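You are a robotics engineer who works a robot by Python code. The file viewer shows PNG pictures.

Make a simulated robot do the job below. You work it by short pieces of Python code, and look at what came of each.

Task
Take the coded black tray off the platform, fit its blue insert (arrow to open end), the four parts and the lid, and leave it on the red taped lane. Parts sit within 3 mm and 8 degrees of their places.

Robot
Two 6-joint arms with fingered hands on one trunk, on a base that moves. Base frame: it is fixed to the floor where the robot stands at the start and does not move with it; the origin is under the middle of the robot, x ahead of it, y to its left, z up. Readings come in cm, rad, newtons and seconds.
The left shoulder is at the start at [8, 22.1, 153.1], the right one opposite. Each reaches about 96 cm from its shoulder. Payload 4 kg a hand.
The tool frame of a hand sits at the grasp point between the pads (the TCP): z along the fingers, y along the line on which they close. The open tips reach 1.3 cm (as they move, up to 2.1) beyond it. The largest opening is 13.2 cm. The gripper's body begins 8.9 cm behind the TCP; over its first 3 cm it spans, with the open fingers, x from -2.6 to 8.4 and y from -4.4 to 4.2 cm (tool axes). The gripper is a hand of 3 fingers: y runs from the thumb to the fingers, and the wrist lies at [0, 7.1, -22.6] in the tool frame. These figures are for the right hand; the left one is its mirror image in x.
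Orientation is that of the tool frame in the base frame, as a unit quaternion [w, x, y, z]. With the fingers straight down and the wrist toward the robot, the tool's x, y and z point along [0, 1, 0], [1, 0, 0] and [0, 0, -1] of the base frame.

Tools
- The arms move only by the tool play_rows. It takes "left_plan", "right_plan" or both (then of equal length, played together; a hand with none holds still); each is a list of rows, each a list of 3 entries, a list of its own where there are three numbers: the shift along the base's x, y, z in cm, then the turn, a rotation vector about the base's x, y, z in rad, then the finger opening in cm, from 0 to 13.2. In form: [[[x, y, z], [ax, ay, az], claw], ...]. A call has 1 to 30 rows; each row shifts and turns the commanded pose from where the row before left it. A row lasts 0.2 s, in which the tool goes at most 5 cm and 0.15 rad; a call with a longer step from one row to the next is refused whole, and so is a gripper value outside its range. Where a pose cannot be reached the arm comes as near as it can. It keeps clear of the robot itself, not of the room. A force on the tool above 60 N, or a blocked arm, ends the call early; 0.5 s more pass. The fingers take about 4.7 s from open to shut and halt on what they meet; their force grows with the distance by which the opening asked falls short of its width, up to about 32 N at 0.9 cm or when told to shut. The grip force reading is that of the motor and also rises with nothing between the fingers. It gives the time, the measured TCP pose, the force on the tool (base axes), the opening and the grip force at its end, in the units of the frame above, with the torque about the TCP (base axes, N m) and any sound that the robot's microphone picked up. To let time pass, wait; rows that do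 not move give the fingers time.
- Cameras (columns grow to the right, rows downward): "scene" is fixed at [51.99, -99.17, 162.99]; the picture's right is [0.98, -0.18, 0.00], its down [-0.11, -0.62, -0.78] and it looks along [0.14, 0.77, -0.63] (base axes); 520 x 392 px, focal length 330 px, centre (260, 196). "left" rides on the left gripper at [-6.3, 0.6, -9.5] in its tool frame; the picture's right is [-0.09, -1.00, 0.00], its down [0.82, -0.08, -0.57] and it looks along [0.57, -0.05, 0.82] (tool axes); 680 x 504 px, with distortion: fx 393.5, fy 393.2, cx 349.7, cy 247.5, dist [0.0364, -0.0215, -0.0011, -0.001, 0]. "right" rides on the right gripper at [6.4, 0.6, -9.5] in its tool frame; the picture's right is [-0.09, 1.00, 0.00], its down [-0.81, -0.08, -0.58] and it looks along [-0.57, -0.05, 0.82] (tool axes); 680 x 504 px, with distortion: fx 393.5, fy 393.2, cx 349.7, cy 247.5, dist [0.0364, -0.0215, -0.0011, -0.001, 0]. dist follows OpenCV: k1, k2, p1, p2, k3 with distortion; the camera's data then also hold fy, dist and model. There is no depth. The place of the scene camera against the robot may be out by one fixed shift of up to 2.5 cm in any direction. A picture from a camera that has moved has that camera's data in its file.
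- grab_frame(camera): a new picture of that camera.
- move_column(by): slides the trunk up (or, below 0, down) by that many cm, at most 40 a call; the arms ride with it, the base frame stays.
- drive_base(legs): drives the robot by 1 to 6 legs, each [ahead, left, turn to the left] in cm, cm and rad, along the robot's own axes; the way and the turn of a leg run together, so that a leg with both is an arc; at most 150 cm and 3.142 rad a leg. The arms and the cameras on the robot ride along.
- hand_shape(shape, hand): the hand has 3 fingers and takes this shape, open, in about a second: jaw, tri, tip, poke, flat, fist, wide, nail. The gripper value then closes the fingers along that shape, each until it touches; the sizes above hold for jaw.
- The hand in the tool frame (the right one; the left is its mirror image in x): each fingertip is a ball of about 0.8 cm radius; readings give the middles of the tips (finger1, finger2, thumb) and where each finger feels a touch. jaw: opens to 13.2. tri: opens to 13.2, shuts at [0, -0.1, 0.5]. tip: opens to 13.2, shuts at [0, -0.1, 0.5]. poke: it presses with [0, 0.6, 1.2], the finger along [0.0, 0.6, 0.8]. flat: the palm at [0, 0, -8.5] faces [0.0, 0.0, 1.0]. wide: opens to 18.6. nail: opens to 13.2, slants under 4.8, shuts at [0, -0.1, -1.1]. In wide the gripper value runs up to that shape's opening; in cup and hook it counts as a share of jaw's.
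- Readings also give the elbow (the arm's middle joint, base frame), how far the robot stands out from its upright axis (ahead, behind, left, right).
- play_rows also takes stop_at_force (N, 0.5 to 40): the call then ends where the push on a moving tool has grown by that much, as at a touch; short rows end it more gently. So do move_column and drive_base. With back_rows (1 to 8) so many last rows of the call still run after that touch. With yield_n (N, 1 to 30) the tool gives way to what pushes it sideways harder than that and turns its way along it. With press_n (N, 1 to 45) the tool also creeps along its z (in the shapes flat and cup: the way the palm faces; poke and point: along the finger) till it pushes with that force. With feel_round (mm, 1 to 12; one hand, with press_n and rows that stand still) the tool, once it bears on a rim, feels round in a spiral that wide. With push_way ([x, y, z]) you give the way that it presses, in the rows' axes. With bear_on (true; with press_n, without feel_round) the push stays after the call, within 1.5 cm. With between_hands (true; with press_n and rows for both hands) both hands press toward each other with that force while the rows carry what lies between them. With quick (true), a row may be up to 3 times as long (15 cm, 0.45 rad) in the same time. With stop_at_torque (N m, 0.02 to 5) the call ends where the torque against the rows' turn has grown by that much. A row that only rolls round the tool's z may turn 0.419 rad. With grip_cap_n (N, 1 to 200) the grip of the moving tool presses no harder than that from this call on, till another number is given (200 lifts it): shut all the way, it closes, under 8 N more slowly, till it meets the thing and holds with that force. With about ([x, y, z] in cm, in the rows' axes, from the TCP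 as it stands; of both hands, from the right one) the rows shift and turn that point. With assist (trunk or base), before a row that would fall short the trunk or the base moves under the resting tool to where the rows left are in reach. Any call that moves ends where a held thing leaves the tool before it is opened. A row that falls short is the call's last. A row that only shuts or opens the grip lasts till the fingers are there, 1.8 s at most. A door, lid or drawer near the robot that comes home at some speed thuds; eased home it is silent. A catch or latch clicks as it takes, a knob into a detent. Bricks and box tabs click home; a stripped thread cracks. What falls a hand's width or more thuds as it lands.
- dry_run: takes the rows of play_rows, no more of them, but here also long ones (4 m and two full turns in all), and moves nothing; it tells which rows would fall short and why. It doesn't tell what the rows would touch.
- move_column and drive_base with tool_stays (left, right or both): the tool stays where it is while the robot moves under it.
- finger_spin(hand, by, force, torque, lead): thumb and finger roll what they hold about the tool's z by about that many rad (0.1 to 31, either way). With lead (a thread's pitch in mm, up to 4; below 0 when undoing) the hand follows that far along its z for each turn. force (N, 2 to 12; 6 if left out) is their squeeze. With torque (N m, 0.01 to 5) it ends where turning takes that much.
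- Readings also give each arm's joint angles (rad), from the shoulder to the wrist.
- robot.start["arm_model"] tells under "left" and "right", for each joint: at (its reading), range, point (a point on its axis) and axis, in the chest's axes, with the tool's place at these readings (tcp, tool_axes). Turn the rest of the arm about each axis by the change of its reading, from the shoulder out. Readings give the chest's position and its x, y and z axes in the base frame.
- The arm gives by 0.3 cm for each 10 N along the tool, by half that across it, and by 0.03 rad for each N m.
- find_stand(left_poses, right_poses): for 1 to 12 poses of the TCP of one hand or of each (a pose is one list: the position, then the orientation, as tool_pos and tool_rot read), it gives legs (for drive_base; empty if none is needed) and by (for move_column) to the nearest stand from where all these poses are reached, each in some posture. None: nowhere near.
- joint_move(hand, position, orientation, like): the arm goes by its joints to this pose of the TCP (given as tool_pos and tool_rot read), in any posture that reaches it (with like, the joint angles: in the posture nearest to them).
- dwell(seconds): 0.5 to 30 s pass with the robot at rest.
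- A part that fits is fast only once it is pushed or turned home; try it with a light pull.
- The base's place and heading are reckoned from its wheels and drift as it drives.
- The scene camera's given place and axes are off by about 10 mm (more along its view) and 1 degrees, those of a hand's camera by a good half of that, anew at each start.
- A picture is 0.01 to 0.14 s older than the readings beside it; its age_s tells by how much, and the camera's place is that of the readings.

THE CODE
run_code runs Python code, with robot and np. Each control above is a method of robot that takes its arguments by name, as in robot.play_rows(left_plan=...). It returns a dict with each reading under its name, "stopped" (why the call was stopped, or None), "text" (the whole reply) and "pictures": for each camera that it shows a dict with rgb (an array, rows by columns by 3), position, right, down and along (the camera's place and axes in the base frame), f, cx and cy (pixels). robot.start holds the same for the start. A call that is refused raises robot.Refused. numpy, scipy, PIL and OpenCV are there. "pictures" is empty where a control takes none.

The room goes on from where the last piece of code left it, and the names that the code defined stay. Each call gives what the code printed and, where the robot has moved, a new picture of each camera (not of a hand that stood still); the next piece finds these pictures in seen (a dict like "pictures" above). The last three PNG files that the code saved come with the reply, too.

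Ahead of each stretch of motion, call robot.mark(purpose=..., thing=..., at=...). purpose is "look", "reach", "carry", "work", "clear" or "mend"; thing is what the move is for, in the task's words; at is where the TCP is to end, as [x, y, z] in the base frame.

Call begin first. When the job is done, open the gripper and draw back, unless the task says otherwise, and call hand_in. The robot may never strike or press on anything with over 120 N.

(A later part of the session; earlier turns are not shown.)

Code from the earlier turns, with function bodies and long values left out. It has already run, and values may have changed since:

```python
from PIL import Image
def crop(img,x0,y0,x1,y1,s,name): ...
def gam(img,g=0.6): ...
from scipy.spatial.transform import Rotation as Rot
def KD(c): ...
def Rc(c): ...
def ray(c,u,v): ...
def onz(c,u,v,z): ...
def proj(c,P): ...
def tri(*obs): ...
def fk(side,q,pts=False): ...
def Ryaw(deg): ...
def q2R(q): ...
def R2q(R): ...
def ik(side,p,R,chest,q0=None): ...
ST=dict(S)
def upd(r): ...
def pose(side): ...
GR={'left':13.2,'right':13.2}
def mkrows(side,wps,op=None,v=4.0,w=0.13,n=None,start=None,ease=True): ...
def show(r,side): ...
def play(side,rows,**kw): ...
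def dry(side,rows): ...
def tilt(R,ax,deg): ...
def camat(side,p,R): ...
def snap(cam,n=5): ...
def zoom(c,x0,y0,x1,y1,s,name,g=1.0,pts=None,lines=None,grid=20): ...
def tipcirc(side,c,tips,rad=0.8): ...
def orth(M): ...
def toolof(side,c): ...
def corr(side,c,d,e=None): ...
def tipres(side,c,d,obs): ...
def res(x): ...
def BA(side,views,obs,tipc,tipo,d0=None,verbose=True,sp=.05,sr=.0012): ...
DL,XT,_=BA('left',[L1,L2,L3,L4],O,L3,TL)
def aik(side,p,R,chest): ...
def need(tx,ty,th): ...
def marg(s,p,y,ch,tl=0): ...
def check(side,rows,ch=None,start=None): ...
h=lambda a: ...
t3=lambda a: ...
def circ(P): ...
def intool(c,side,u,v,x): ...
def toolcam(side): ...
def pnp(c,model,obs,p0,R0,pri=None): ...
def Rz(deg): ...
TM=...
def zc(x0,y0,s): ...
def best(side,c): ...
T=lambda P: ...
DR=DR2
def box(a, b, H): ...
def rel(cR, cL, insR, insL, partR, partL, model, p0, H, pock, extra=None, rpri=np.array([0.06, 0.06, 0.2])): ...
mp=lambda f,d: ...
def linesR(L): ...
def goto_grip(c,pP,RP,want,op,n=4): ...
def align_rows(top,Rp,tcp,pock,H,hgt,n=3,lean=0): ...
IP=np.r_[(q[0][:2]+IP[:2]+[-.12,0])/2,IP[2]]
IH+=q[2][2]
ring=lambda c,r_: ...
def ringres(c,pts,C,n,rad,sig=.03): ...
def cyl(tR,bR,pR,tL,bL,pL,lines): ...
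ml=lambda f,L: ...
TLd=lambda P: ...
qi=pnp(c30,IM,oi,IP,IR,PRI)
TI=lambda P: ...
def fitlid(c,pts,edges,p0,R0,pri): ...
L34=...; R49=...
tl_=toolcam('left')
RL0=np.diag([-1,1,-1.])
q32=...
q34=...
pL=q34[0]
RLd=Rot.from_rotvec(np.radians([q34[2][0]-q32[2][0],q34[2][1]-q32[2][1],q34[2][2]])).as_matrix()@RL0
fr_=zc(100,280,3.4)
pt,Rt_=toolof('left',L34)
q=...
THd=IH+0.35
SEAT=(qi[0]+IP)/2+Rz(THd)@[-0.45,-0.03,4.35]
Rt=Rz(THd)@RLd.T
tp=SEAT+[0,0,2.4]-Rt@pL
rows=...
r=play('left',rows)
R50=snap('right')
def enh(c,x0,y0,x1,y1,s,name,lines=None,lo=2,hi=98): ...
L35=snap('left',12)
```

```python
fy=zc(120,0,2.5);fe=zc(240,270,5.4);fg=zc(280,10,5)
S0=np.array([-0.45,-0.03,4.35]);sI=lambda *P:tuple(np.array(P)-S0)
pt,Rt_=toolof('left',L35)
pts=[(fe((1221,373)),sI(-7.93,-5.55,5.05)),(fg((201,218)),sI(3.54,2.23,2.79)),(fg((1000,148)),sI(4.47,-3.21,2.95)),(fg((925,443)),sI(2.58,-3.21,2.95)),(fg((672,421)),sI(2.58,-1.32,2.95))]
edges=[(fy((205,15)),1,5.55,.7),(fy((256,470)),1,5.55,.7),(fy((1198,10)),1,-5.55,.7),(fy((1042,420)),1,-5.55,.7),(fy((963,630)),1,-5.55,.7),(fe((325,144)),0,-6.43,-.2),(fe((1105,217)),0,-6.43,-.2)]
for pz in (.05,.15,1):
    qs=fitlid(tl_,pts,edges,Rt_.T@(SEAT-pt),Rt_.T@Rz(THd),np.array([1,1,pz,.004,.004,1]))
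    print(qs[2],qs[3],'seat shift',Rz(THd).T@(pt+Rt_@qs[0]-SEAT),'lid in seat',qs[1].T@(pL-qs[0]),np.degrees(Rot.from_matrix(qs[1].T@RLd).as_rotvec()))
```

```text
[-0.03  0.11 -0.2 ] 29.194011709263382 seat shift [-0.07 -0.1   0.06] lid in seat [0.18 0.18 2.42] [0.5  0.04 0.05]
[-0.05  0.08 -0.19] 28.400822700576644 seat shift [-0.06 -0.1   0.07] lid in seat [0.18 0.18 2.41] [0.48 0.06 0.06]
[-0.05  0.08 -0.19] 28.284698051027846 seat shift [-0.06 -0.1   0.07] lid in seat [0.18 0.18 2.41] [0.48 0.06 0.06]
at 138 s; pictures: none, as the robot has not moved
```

```python
d=Rz(THd)@[-0.18,-0.17,-1.2];w=Rz(THd)@np.radians([-.45,0,0])
r=play('left',[[(d/3).tolist(),(w/3).tolist(),0]]*3);L36=snap('left',12)
zoom(L36,120,0,660,400,2.5,'a.png',0.5);enh(L36,240,270,490,380,5.4,'b.png',lo=15,hi=93);enh(L36,280,10,500,120,5,'c.png',lo=2,hi=97)
```

```text
stopped: None t 139.1
  tool_pos [84.58, -1.07, 101.56]
  tool_rot [-0.005, -0.259, 0.966, 0.015]
  force [-0.1, -0.1, -0.6]
  moment [-0.03, 0.0, 0.02]
  opening 0.87
  grasp_force 14.5
  fingertips [[-1.2, 1.11, 0.51], [1.11, 1.24, 0.59], [0.03, -1.34, 0.38]]
  joint angles [0.401, -0.023, 0.0, 1.965, 0.679, -1.785, 1.904]
  * left_touch [[-1.15, 0.65, 0.51], [1.19, 0.59, 0.58], [0.03, -0.77, 0.37]]
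  * left joints allow a turn about the tool's z of [0.349, -1.047]
  yaw 120.02 z [-0.017, 0.026, -1.0] chest [39.95, -31.55, 153.05]
at 139 s; pictures: scene, left, a.png, b.png, c.png
```

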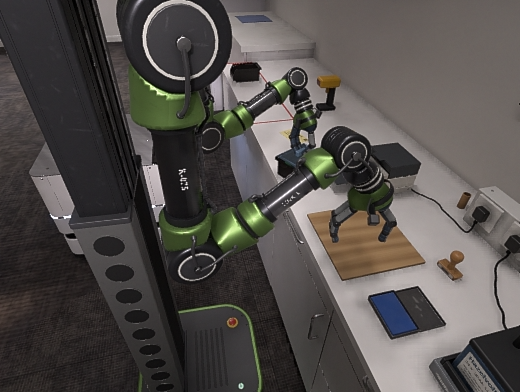

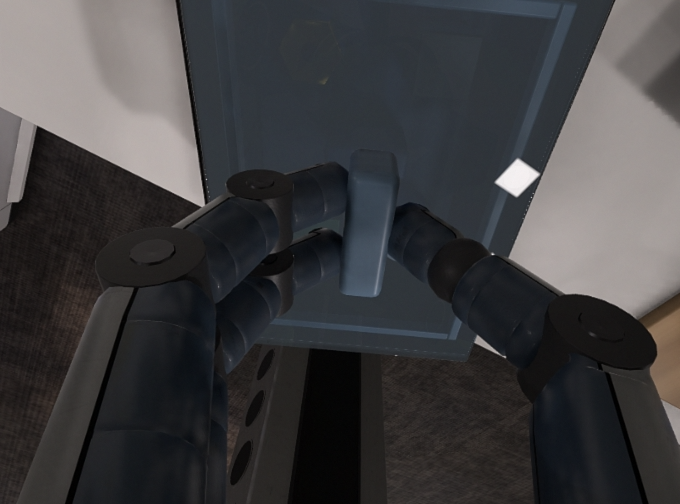

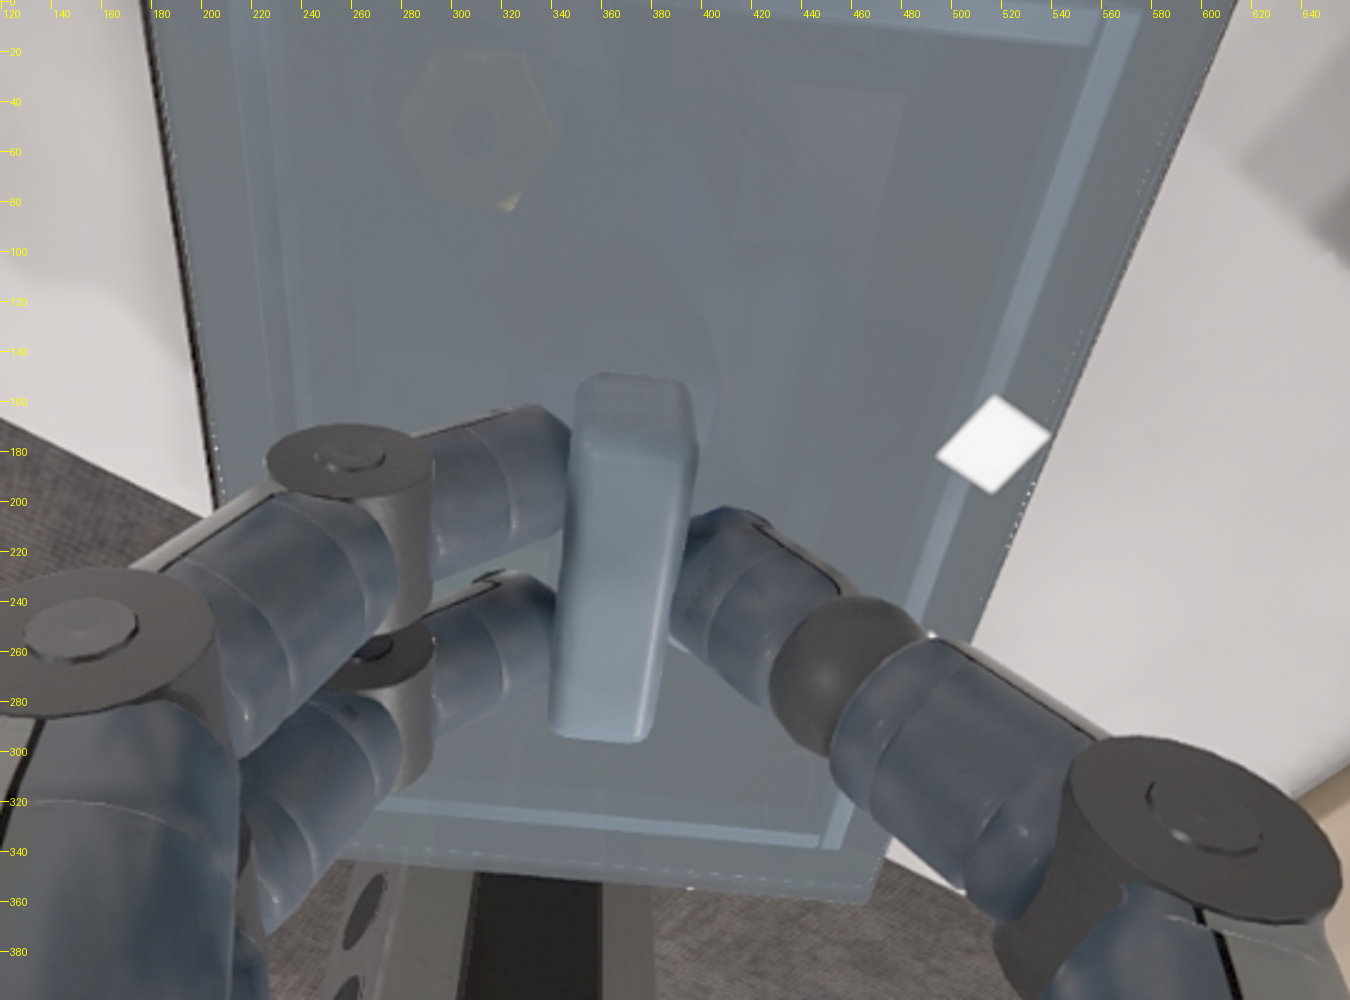

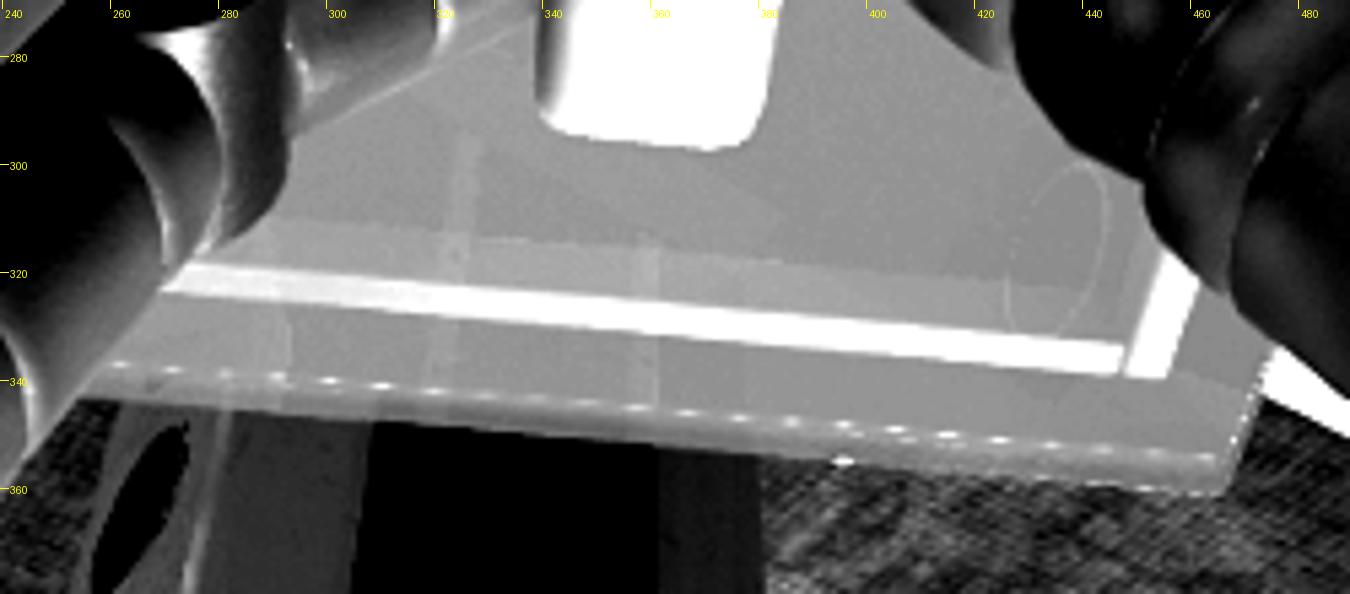

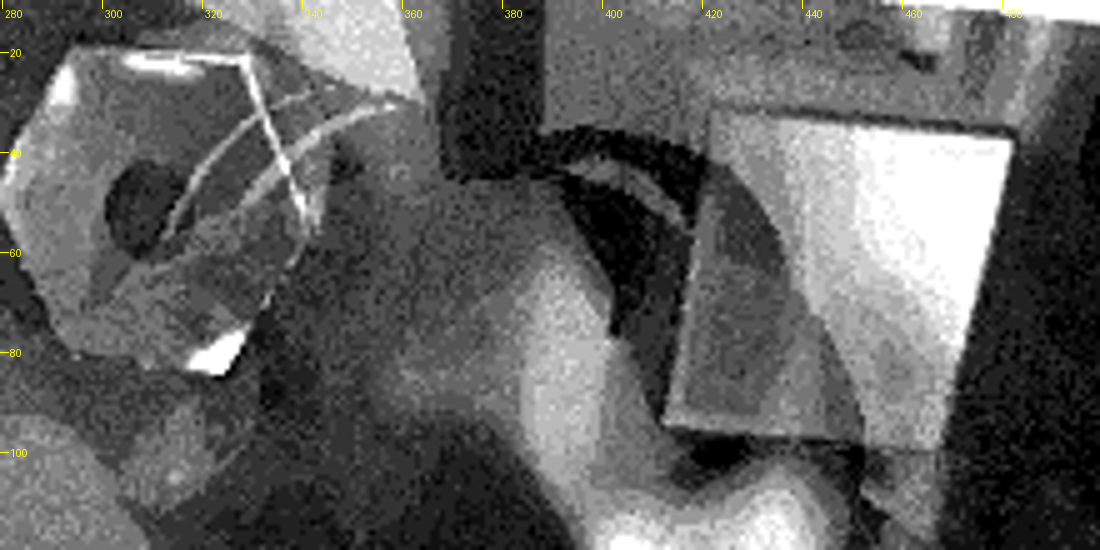

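```python
pt,Rt_=toolof('left',L36)
pts=[(fe((1230,460)),sI(-7.9,-5.52,5.05)),(fg((148,209)),sI(3.54,2.23,2.79)),(fg((1018,133)),sI(4.47,-3.21,2.95)),(fg((940,452)),sI(2.58,-3.21,2.95)),(fg((661,426)),sI(2.58,-1.32,2.95))]
edges=[(fy((141,15)),1,5.55,.7),(fy((210,500)),1,5.55,.7),(fy((1234,10)),1,-5.55,.7),(fy((1066,400)),1,-5.55,.7),(fy((977,630)),1,-5.55,.7),(fe((120,365)),0,-7.42,.7),(fe((1160,453)),0,-7.42,.7)]
qs=fitlid(tl_,pts,edges,Rt_.T@(SEAT-pt),Rt_.T@Rz(THd),np.array([1,1,.15,.004,.004,1]));off=qs[1].T@(pL-qs[0]);print(qs[3],'lid in seat',off,np.degrees(Rot.from_matrix(qs[1].T@RLd).as_rotvec()))
if np.linalg.norm(off[:2])<.3:
    d=Rz(THd)@[-off[0],-off[1],-0.1]
    r=play('left',[[d.tolist(),[0,0,0],0]]+[[[0,0,-0.15],[0,0,0],0]]*11,stop_at_force=5);L37=snap('left',12);print(toolof('left',L37)[0],pt)
    zoom(L37,120,0,660,400,2.5,'a.png',0.5)
```

```text
6.462767442483875 lid in seat [-0.05 -0.05  1.26] [-0.09  0.09  0.29]
stopped: stopped in row 11 (left hand): the force on the tool changed by as much as was asked; the commanded pose now lies on the row's line, as far along as the tool got t 141.9
  tool_pos [84.48, -1.07, 100.37]
  tool_rot [-0.005, -0.259, 0.966, 0.015]
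  force [0.2, 0.6, 0.9]
  moment [-0.02, 0.05, 0.03]
  opening 0.85
  grasp_force 15.5
  fingertips [[-1.2, 1.11, 0.51], [1.11, 1.24, 0.59], [0.03, -1.34, 0.38]]
  joint angles [0.398, -0.031, 0.0, 1.939, 0.674, -1.758, 1.883]
  * left_touch [[-1.23, 0.56, 0.55], [1.18, 0.6, 0.68], [0.03, -0.77, 0.4]]
  * left joints allow a turn about the tool's z of [0.349, -1.047]
  * stopped in row 11 (left hand) the force on the tool changed by as much as was asked; the commanded pose now lies on the row's line, as far along as the tool got
  yaw 120.02 z [-0.017, 0.026, -1.0] chest [39.96, -31.54, 153.04]
[ 84.37  -1.1  100.31] [ 84.43  -0.96 101.52]
at 142 s; pictures: scene, left, a.png
```

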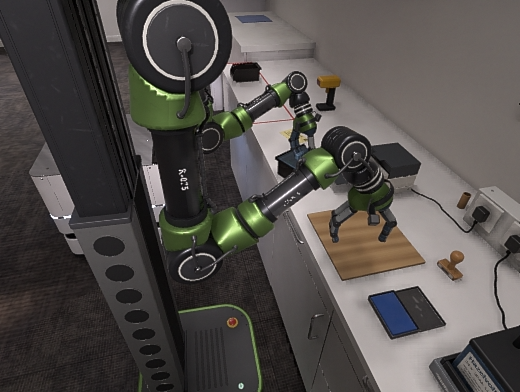

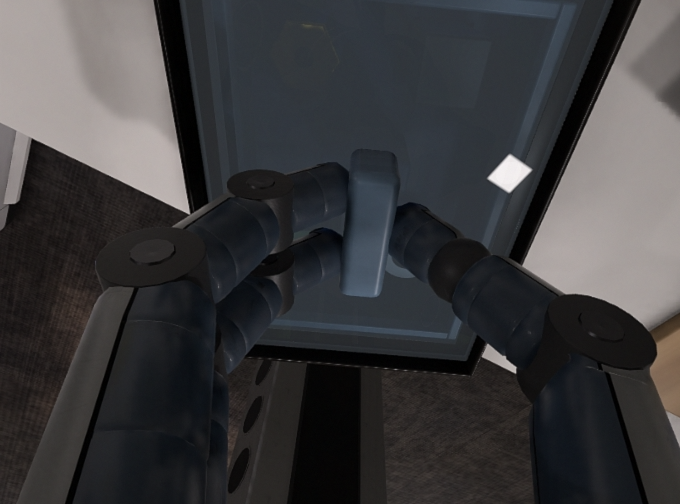

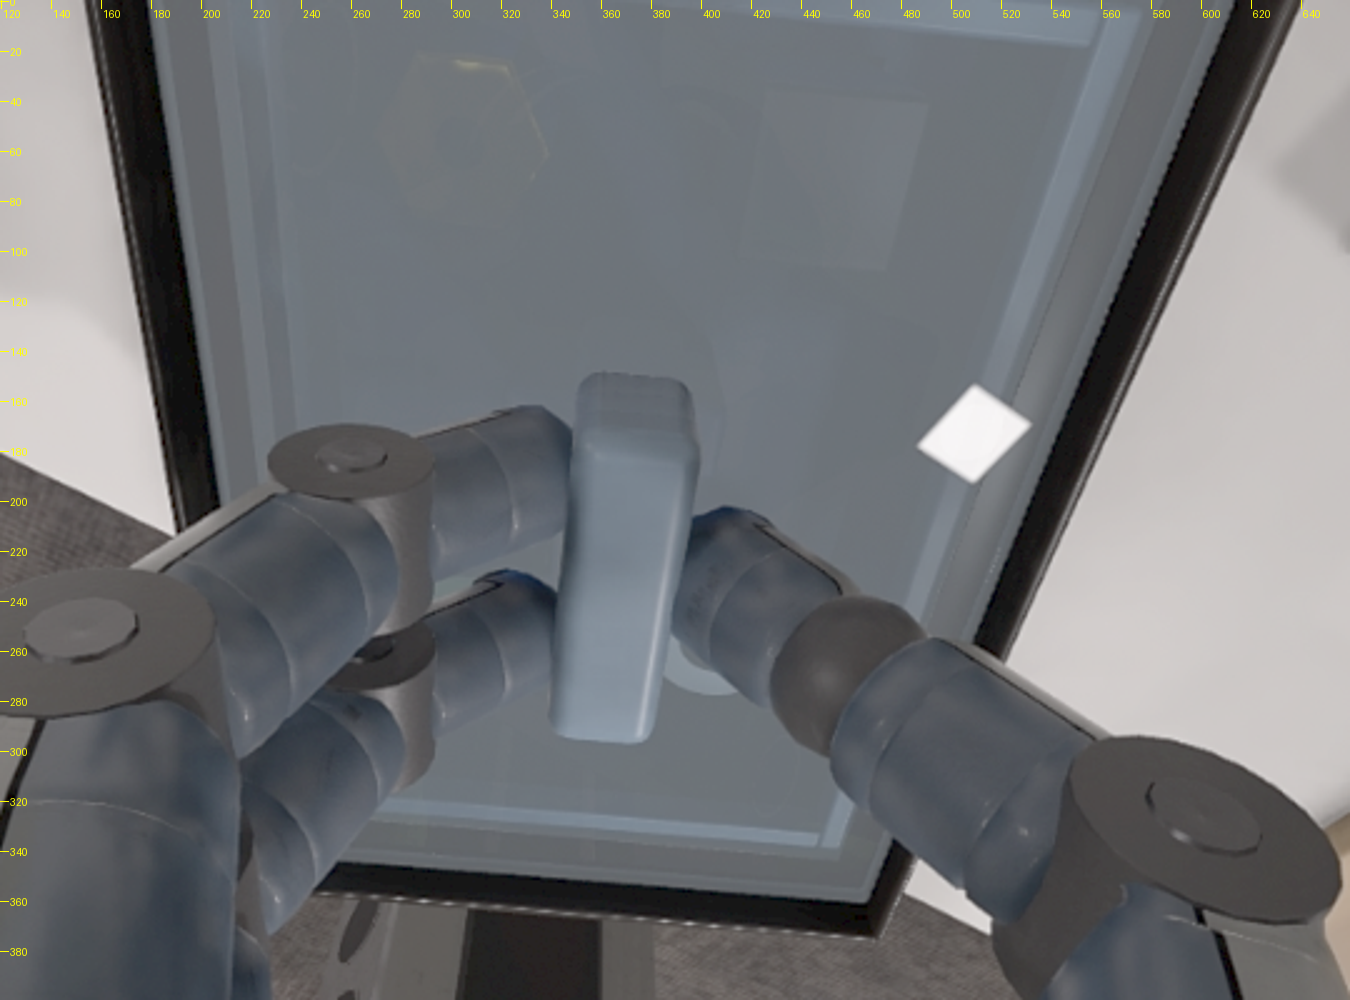

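```python
robot.mark(purpose='work',thing='lid',at=[84.5,-1.07,100.3])
r=play('left',[[[0,0,0],[0,0,0],0]]*6,press_n=14,push_way=[0,0,-1]);print(r['text'][:300]);L38=snap('left',12);print(toolof('left',L38)[0])
zoom(L38,120,0,660,400,2.5,'a.png',0.5)
```

```text
stopped: None t 143.2
  tool_pos [84.47, -1.04, 100.24]
  tool_rot [-0.004, -0.26, 0.965, 0.015]
  force [-1.7, 0.1, 13.3]
  moment [-0.01, 0.03, -0.01]
  opening 0.87
  grasp_force 15.1
  fingertips [[-1.2, 1.11, 0.51], [1.11, 1.24, 0.59], [0.03, -1.34, 0.38]]
  joint angles [0.4, -0.03, 0.0, 1.932, 0.674, -1.751, 1.878]
  * left_mean force [-1.27, -0.05, 10.46]
  * left_touch [[-1.13, 0.6, 0.43], [1.17, 0.65, 0.49], [-0.03, -0.91, 0.4]]
  * right_mean force [-0.15, -0.31, -0.13]
  * left joints allow a turn about the tool's z of [0.349, -1.047]
  yaw 120.16 z [-0.016, 0.027, -1.0] chest [39.65, -31.6, 153.04]
time_s: 143.2
left_tool_pos: [84.47, -1.04, 100.24]
left_tool_rot: [-0.004, -0.26, 0.965, 0.015]
left_force: [-1.7, 0.1, 13.3]
left_mean force: [-1.27, -0.05, 10.46]
left_moment: [-0.01, 0.03, -0.01]
left_opening: 0.87
left_grasp_force: 15.1
left_shape: jaw
left_fingertips: [[-1.2, 1.11, 0.51], [1.1
[ 84.51  -1.03 100.19]
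at 143 s; pictures: scene, a.png
```

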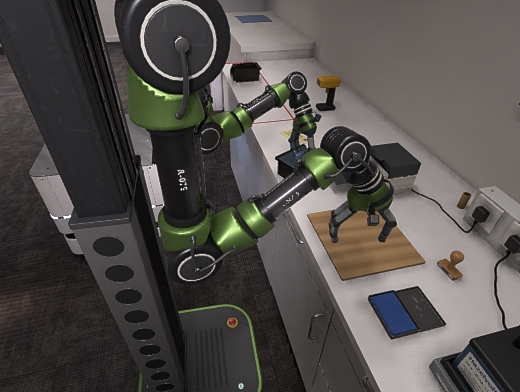

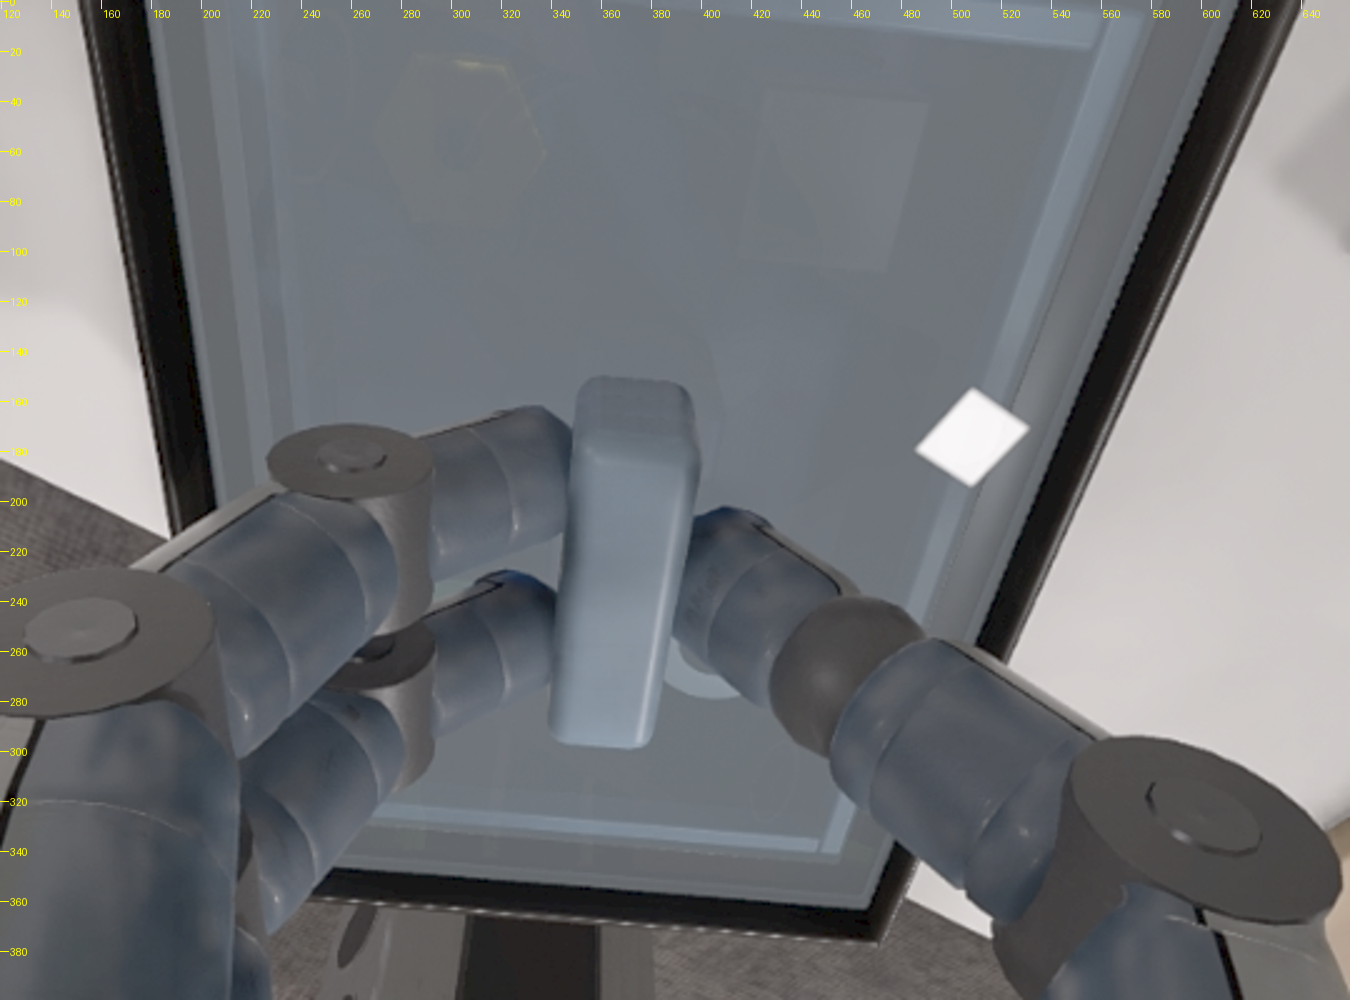

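```python
print(pose('left'),GR)
```

```text
(array([ 84.47,  -1.04, 100.24]), array([[-0.86, -0.5 , -0.02],
       [-0.5 ,  0.86,  0.03],
       [-0.  ,  0.03, -1.  ]])) {'left': 0, 'right': 9.0}
at 143 s; pictures: none, as the robot has not moved
```

```python
cl=snap('left');cs=snap('scene')
Image.fromarray(gam(cl['rgb'],0.6)).resize((1020,756)).save('l.png')
zoom(cs,200,20,520,300,3.5,'s.png',0.7)
for k in ST:
    if k.startswith('left') or 'chest' in k or 'base' in k: print(k,ST[k])
print(TM)
```

```text
left_tool_pos [84.47, -1.04, 100.24]
left_tool_rot [-0.004, -0.26, 0.965, 0.015]
left_force [-1.7, 0.1, 13.3]
left_moment [-0.01, 0.03, -0.01]
left_opening 0.87
left_grasp_force 15.1
left_shape jaw
left_fingertips [[-1.2, 1.11, 0.51], [1.11, 1.24, 0.59], [0.03, -1.34, 0.38]]
left_joint angles [0.4, -0.03, 0.0, 1.932, 0.674, -1.751, 1.878]
left_elbow [49.92, -8.42, 115.71]
chest position [39.65, -31.6, 153.04]
chest axes [[1.0, -0.0045, -0.0002], [0.0045, 1.0, 0.0004], [0.0002, -0.0004, 1.0]]
left joints allow a turn about the tool's z of [0.349, -1.047]
left_mean force [-1.27, -0.05, 10.46]
left_touch [[-1.13, 0.6, 0.43], [1.17, 0.65, 0.49], [-0.03, -0.91, 0.4]]
{'inL': (-6.72, 4.685, 0), 'inR': (-6.72, -4.685, 0), 'outL': (-7.78, 5.55, 0.9), 'outR': (-7.78, -5.55, 0.9), 'fL': (7.6, 5.5, 0.9), 'fR': (7.6, -5.55, 0.9), 'iLf': (7.5, 4.685, 0), 'iRf': (7.5, -4.685, 0), 'flR': (-6.72, -4.685, -6.6)}
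at 143 s; pictures: l.png, s.png
```

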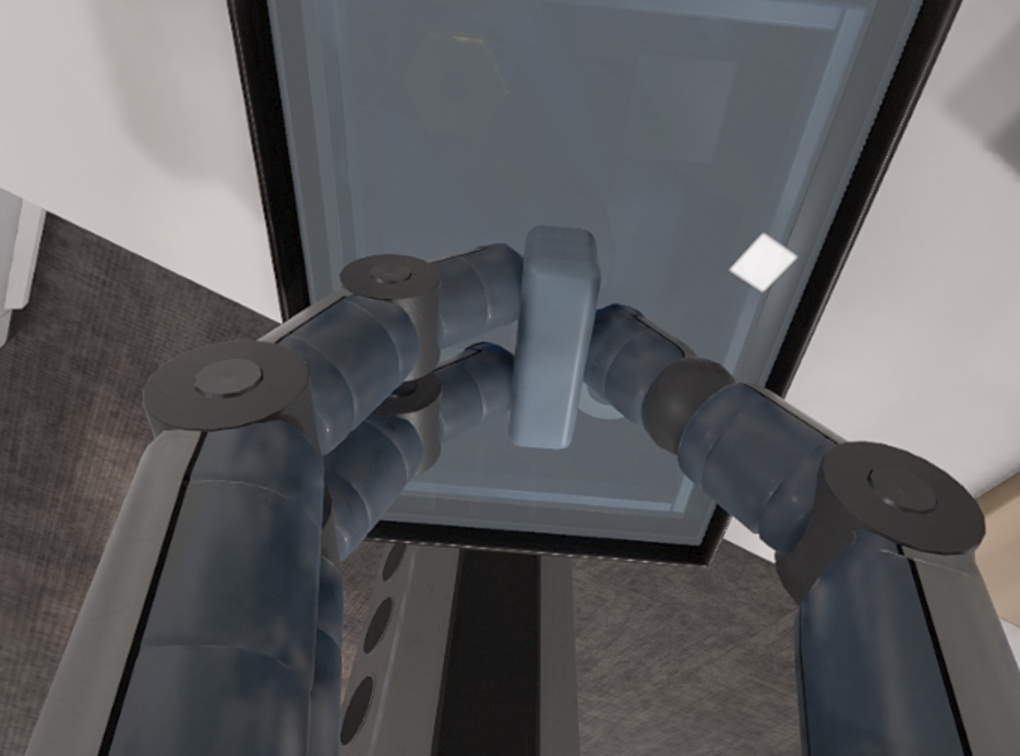

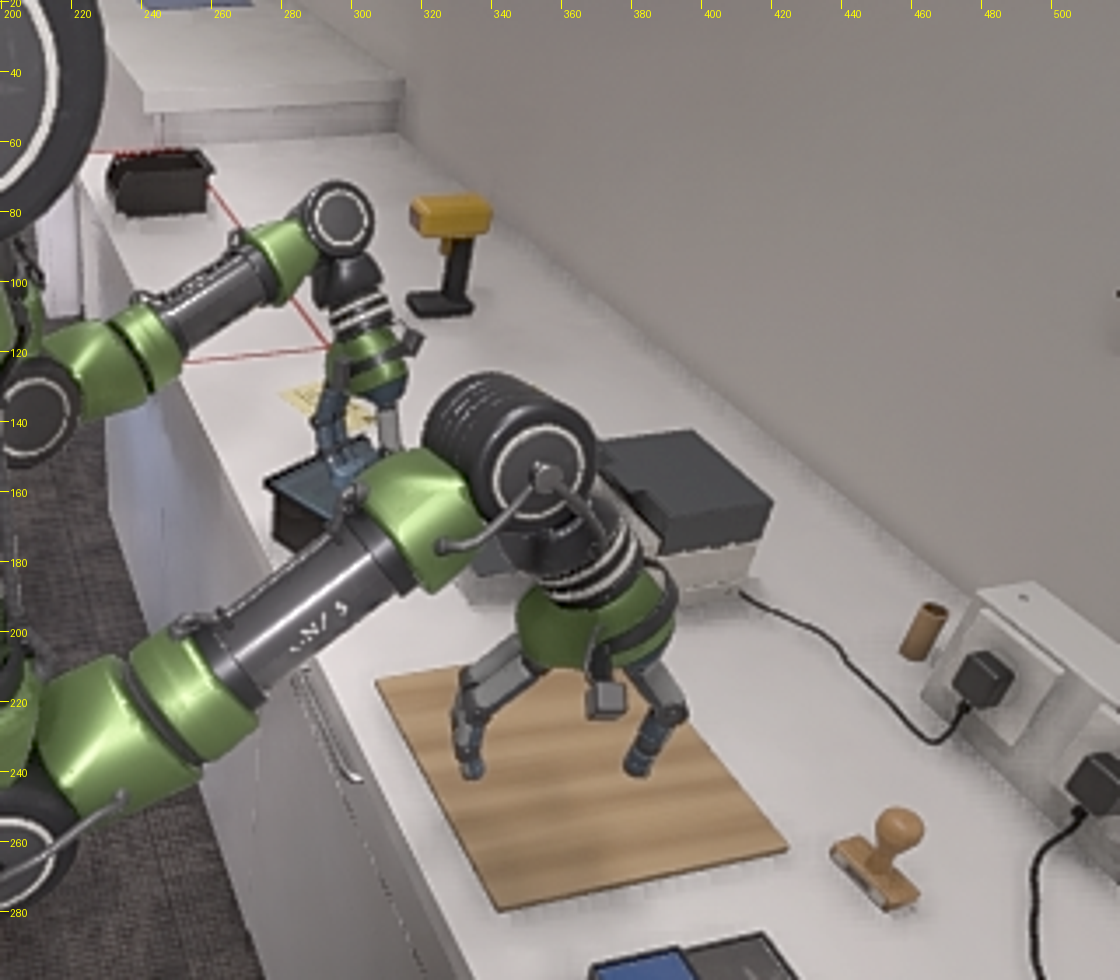

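```python
G=np.array([85.0,-0.8,97.72])
robot.mark(purpose='reach',thing='coded black tray (lid fitted)',at=G.tolist())
p,R=pose('left')
rows=[[[0,0,0.3],[0,0,0],0.0],[[0,0,0],[0,0,0],2.0]]
r=play('left',rows)
rows=mkrows('left',[([84.55,-1.0,101.6],None),([85.0,-0.8,103.0],Ryaw(120.4))],op=13.2,n=6)
rows+= [[[0,0,0],[0,0,0],13.2]]*2
check('left',rows)
r=play('left',rows)
cl=snap('left')
Image.fromarray(gam(cl['rgb'],0.6)).resize((1360,1008),Image.BICUBIC).save('l.png')
```

```text
stopped: None t 144.8
  tool_pos [84.48, -1.11, 100.22]
  tool_rot [-0.005, -0.26, 0.965, 0.015]
  force [-0.4, 0.6, 4.6]
  moment [-0.06, -0.01, -0.02]
  opening 2.11
  grasp_force 0.0
  fingertips [[-1.26, 1.74, 0.56], [1.19, 1.78, 0.64], [-0.07, -1.85, 0.27]]
  joint angles [0.398, -0.033, 0.0, 1.934, 0.674, -1.751, 1.88]
  * left_touch [None, None, [-0.09, -2.11, 1.41]]
  * left joints allow a turn about the tool's z of [0.349, -1.047]
  yaw 120.16 z [-0.017, 0.026, -0.999] chest [39.91, -31.53, 153.15]
left 8 [0.26 0.24 0.23 0.22 0.21 0.21 0.21 0.21]
stopped: None t 146.5
  tool_pos [85.0, -0.83, 102.82]
  tool_rot [-0.003, -0.26, 0.966, 0.003]
  force [0.0, 0.3, -0.2]
  moment [0.02, 0.01, -0.04]
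  opening 13.2
  grasp_force 0.1
  fingertips [[-1.21, 7.36, 0.57], [1.17, 7.42, 0.6], [-0.01, -7.51, 0.39]]
  joint angles [0.417, -0.002, 0.0, 1.974, 0.712, -1.81, 1.92]
  * left_mean force [-0.23, -0.29, -0.2]
  * right_mean force [0.08, -0.14, -0.42]
  * left joints allow a turn about the tool's z of [0.349, -1.047]
  yaw 120.13 z [-0.007, 0.004, -1.0] chest [39.86, -31.53, 153.06]
at 147 s; pictures: scene, left, l.png
```

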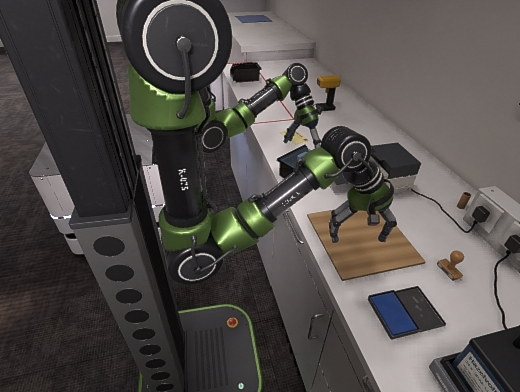

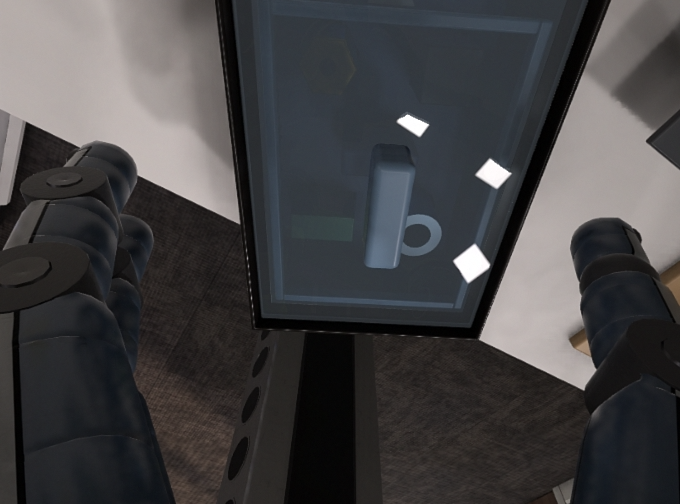

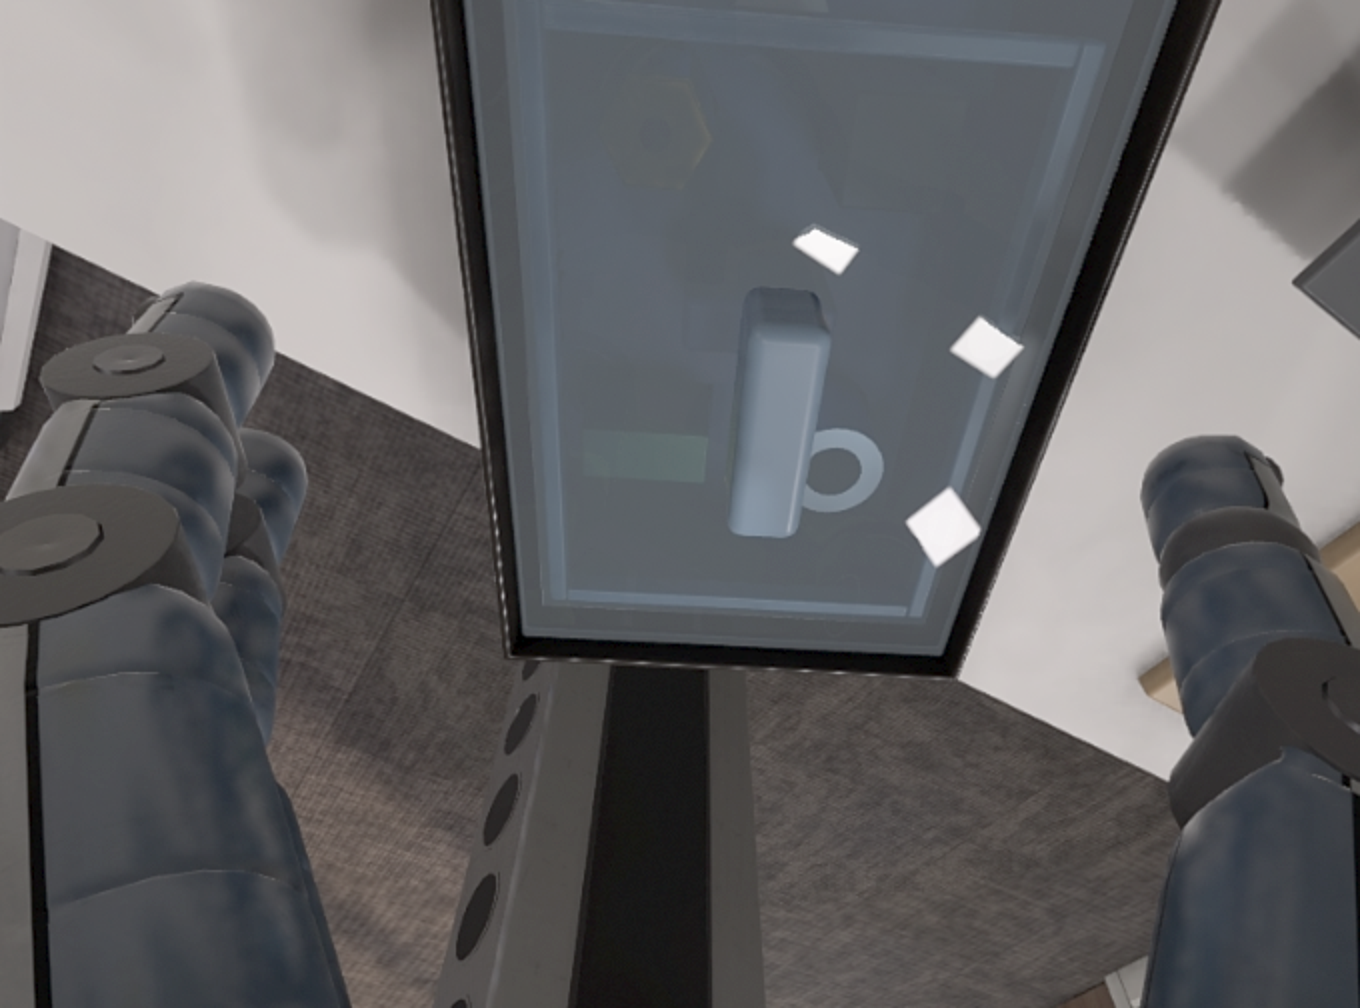

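```python
cL=corr('left',cl,DL)
zoom(cl,200,0,420,350,3.5,'a.png',0.45)
zoom(cl,410,0,630,350,3.5,'b.png',0.45)
cr=snap('right');Image.fromarray(gam(cr['rgb'],0.6)).resize((1360,1008),Image.BICUBIC).save('r.png')
```

```text
at 147 s; pictures: a.png, b.png, r.png
```

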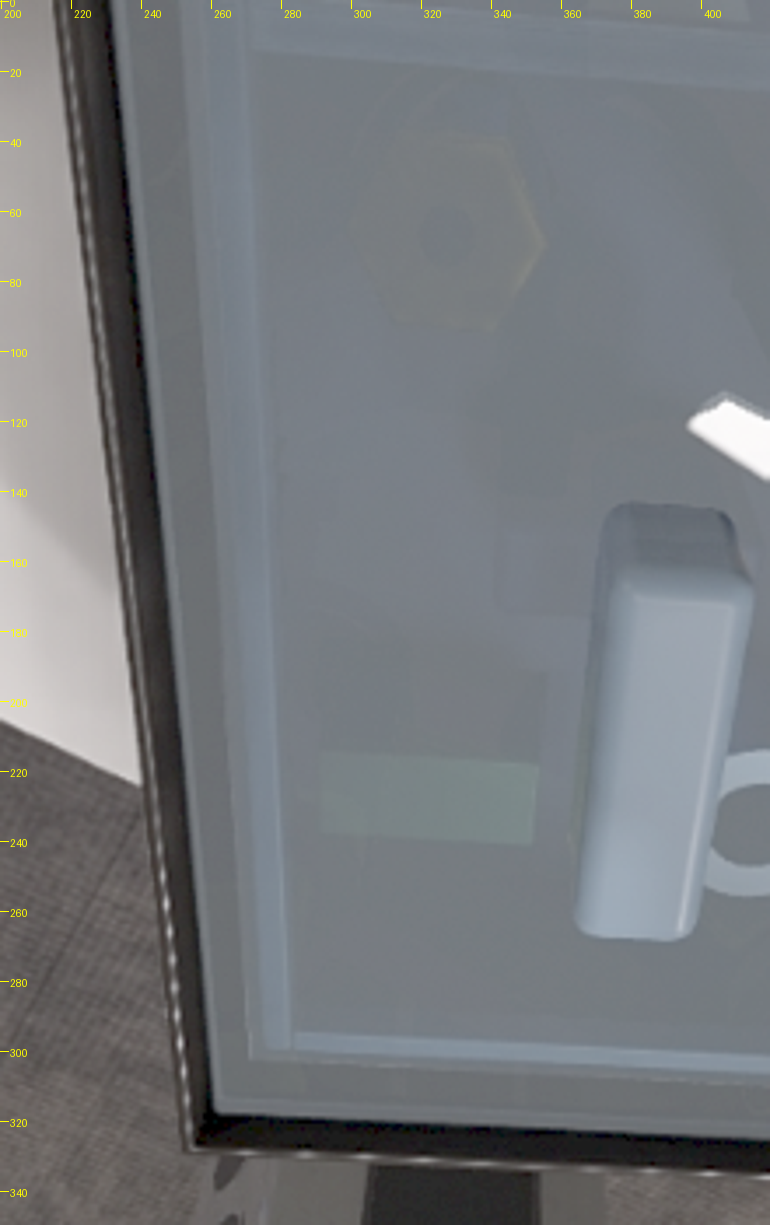

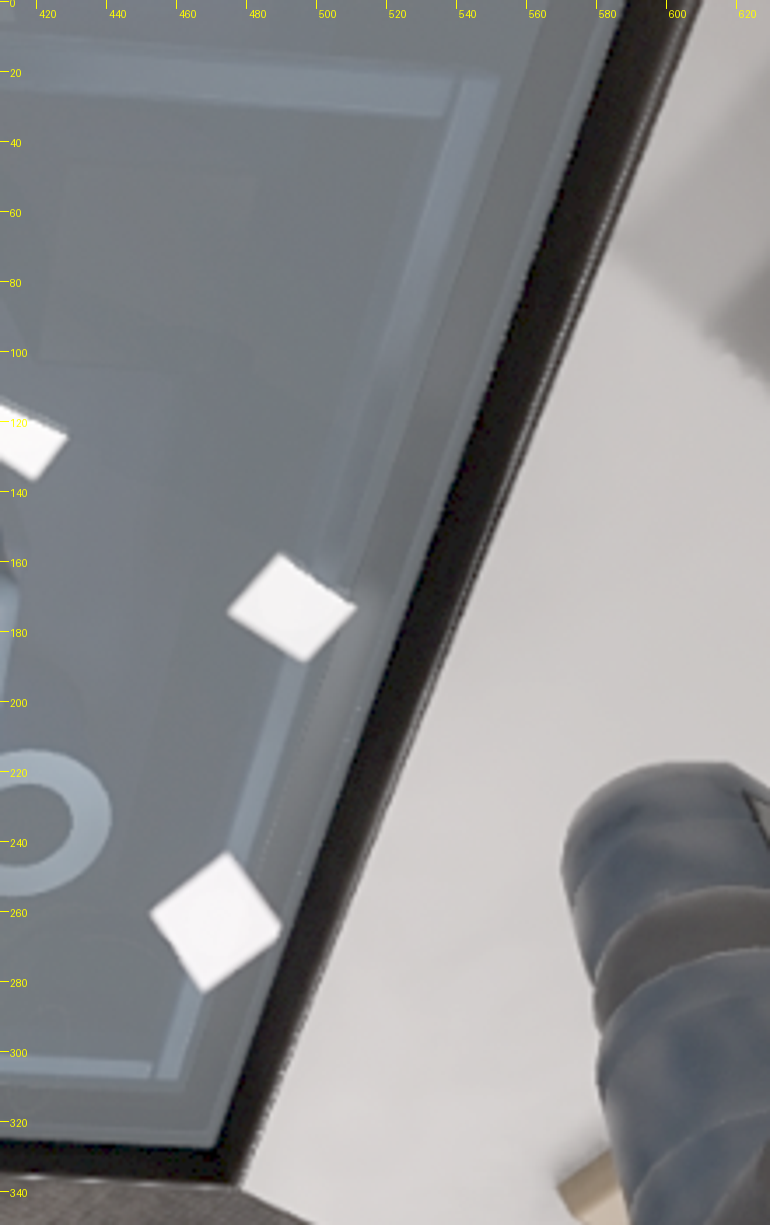

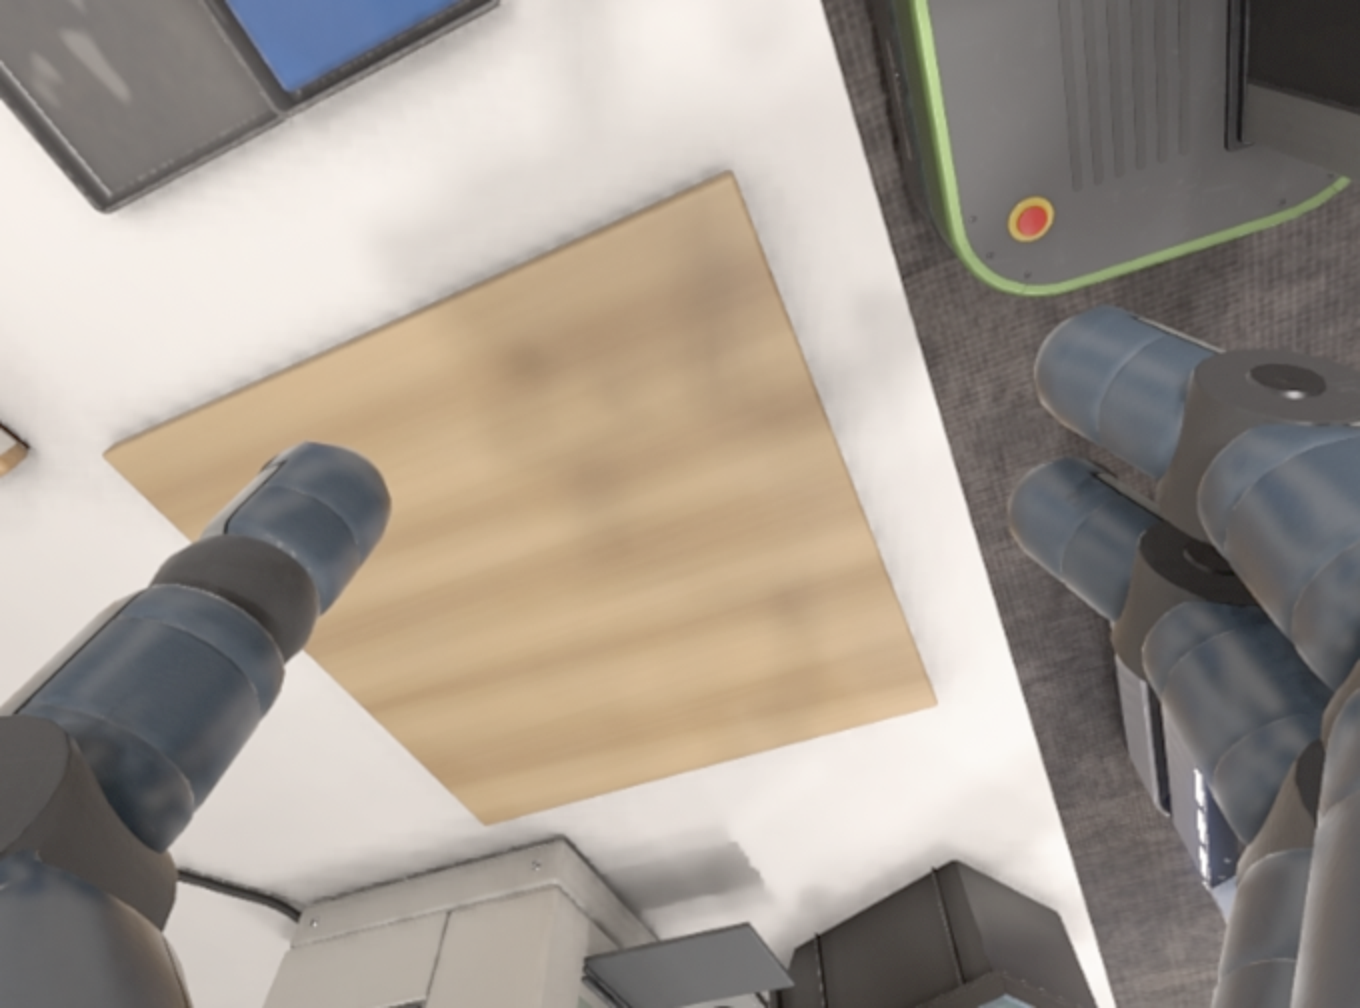

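```python
def T(P,c0=np.array([85.0,-0.8,0]),h=30.4): 
    a=np.radians(h);q=np.array(P)-c0;return np.array([q[0]*np.cos(a)+q[1]*np.sin(a),-q[0]*np.sin(a)+q[1]*np.cos(a)]).round(2)
A=lambda X,Y:(200+X/3.5-.5,Y/3.5-.5);B=lambda X,Y:(410+X/3.5-.5,Y/3.5-.5)
for n,uv,z in [('rimL front',A(54,10),99.2),('rimL mid',A(138,775),99.2),('rimL rear',A(184,1154),99.2),('rimR front',B(700,10),99.2),('rimR mid',B(458,620),99.2),('rimR rear',B(240,1190),99.2),
 ('lidL front',A(111,10),98.6),('lidL mid',A(170,600),98.6),('lidL rear',A(215,1114),98.6),('lidR front',B(622,10),98.6),('lidR mid',B(402,620),98.6),('lidR rear',B(216,1149),98.6)]:
    print(n,T(onz(cL,*uv,z)))
cs=snap('scene');zoom(cs,240,90,360,190,9,'s.png',0.7)
```

```text
rimL front [5.21 4.66]
rimL mid [-2.07  4.55]
rimL rear [-8.24  4.36]
rimR front [ 6.2  -6.48]
rimR mid [ 0.82 -6.55]
rimR rear [-7.98 -6.74]
lidL front [5.19 4.35]
lidL mid [-0.18  4.2 ]
lidL rear [-8.04  4.04]
lidR front [ 6.13 -6.16]
lidR mid [ 0.51 -6.28]
lidR rear [-7.81 -6.51]
at 147 s; pictures: s.png
```

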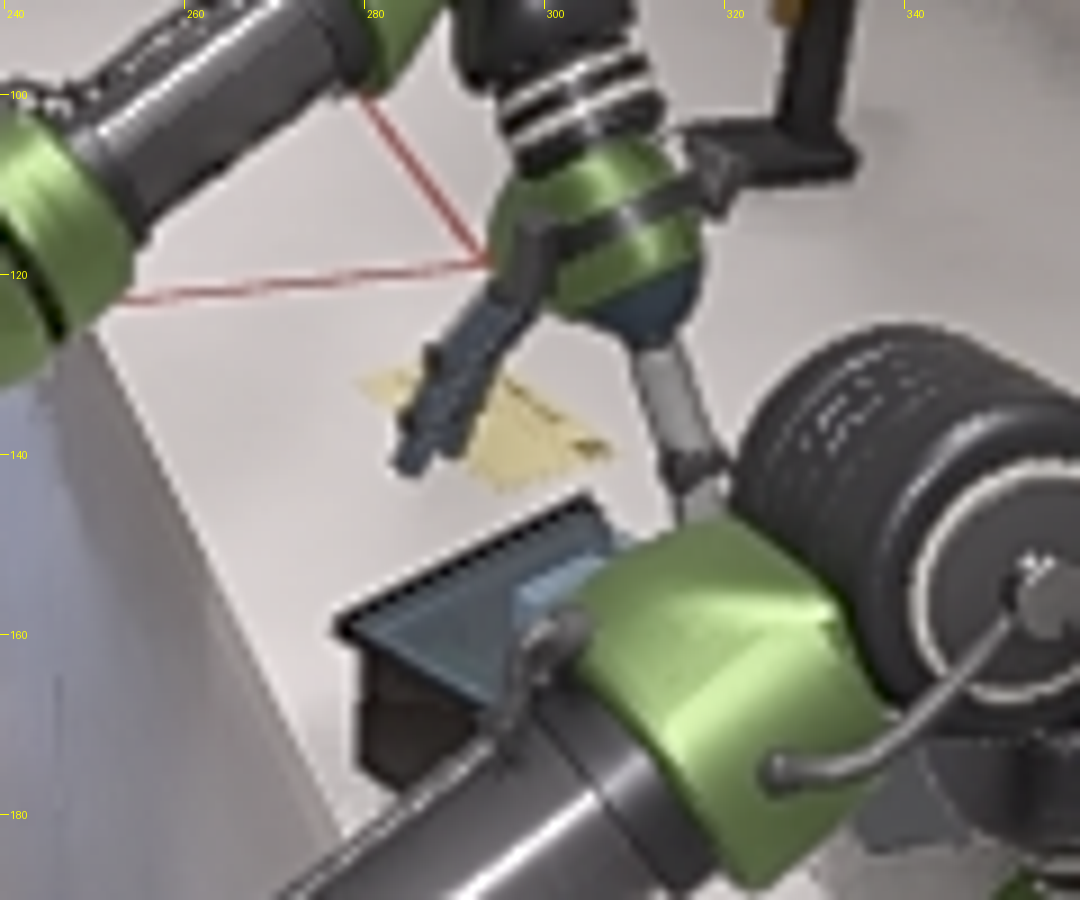

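```python
print('out-tray corner',onz(cL,648,142,95.6))
G=np.array([85.25,-1.83,97.72]);RG=Ryaw(121.55)
robot.mark(purpose='reach',thing='coded black tray (lid fitted)',at=G.tolist())
rows=mkrows('left',[([85.25,-1.83,101.6],RG),(G,RG)],op=13.2,v=1.4)
check('left',rows)
r=play('left',rows,stop_at_force=5)
cl=snap('left');cL=corr('left',cl,DL)
Image.fromarray(gam(cl['rgb'],0.6)).resize((1360,1008),Image.BICUBIC).save('l.png')
```

```text
out-tray corner [ 92.49 -11.04  95.6 ]
left 5 [0.23 0.28 0.31 0.34 0.35]
stopped: None t 149.2
  tool_pos [85.27, -1.86, 97.66]
  tool_rot [0.001, -0.271, 0.963, -0.001]
  force [0.1, -0.2, -0.1]
  moment [0.02, -0.03, 0.0]
  opening 13.2
  grasp_force 0.1
  fingertips [[-1.21, 7.36, 0.57], [1.17, 7.42, 0.6], [-0.01, -7.51, 0.39]]
  joint angles [0.393, -0.045, 0.0, 1.868, 0.693, -1.658, 1.852]
  * left joints allow a turn about the tool's z of [0.524, -1.047]
  yaw 121.43 z [0.002, -0.001, -1.0] chest [39.86, -31.53, 153.06]
at 149 s; pictures: scene, left, l.png
```

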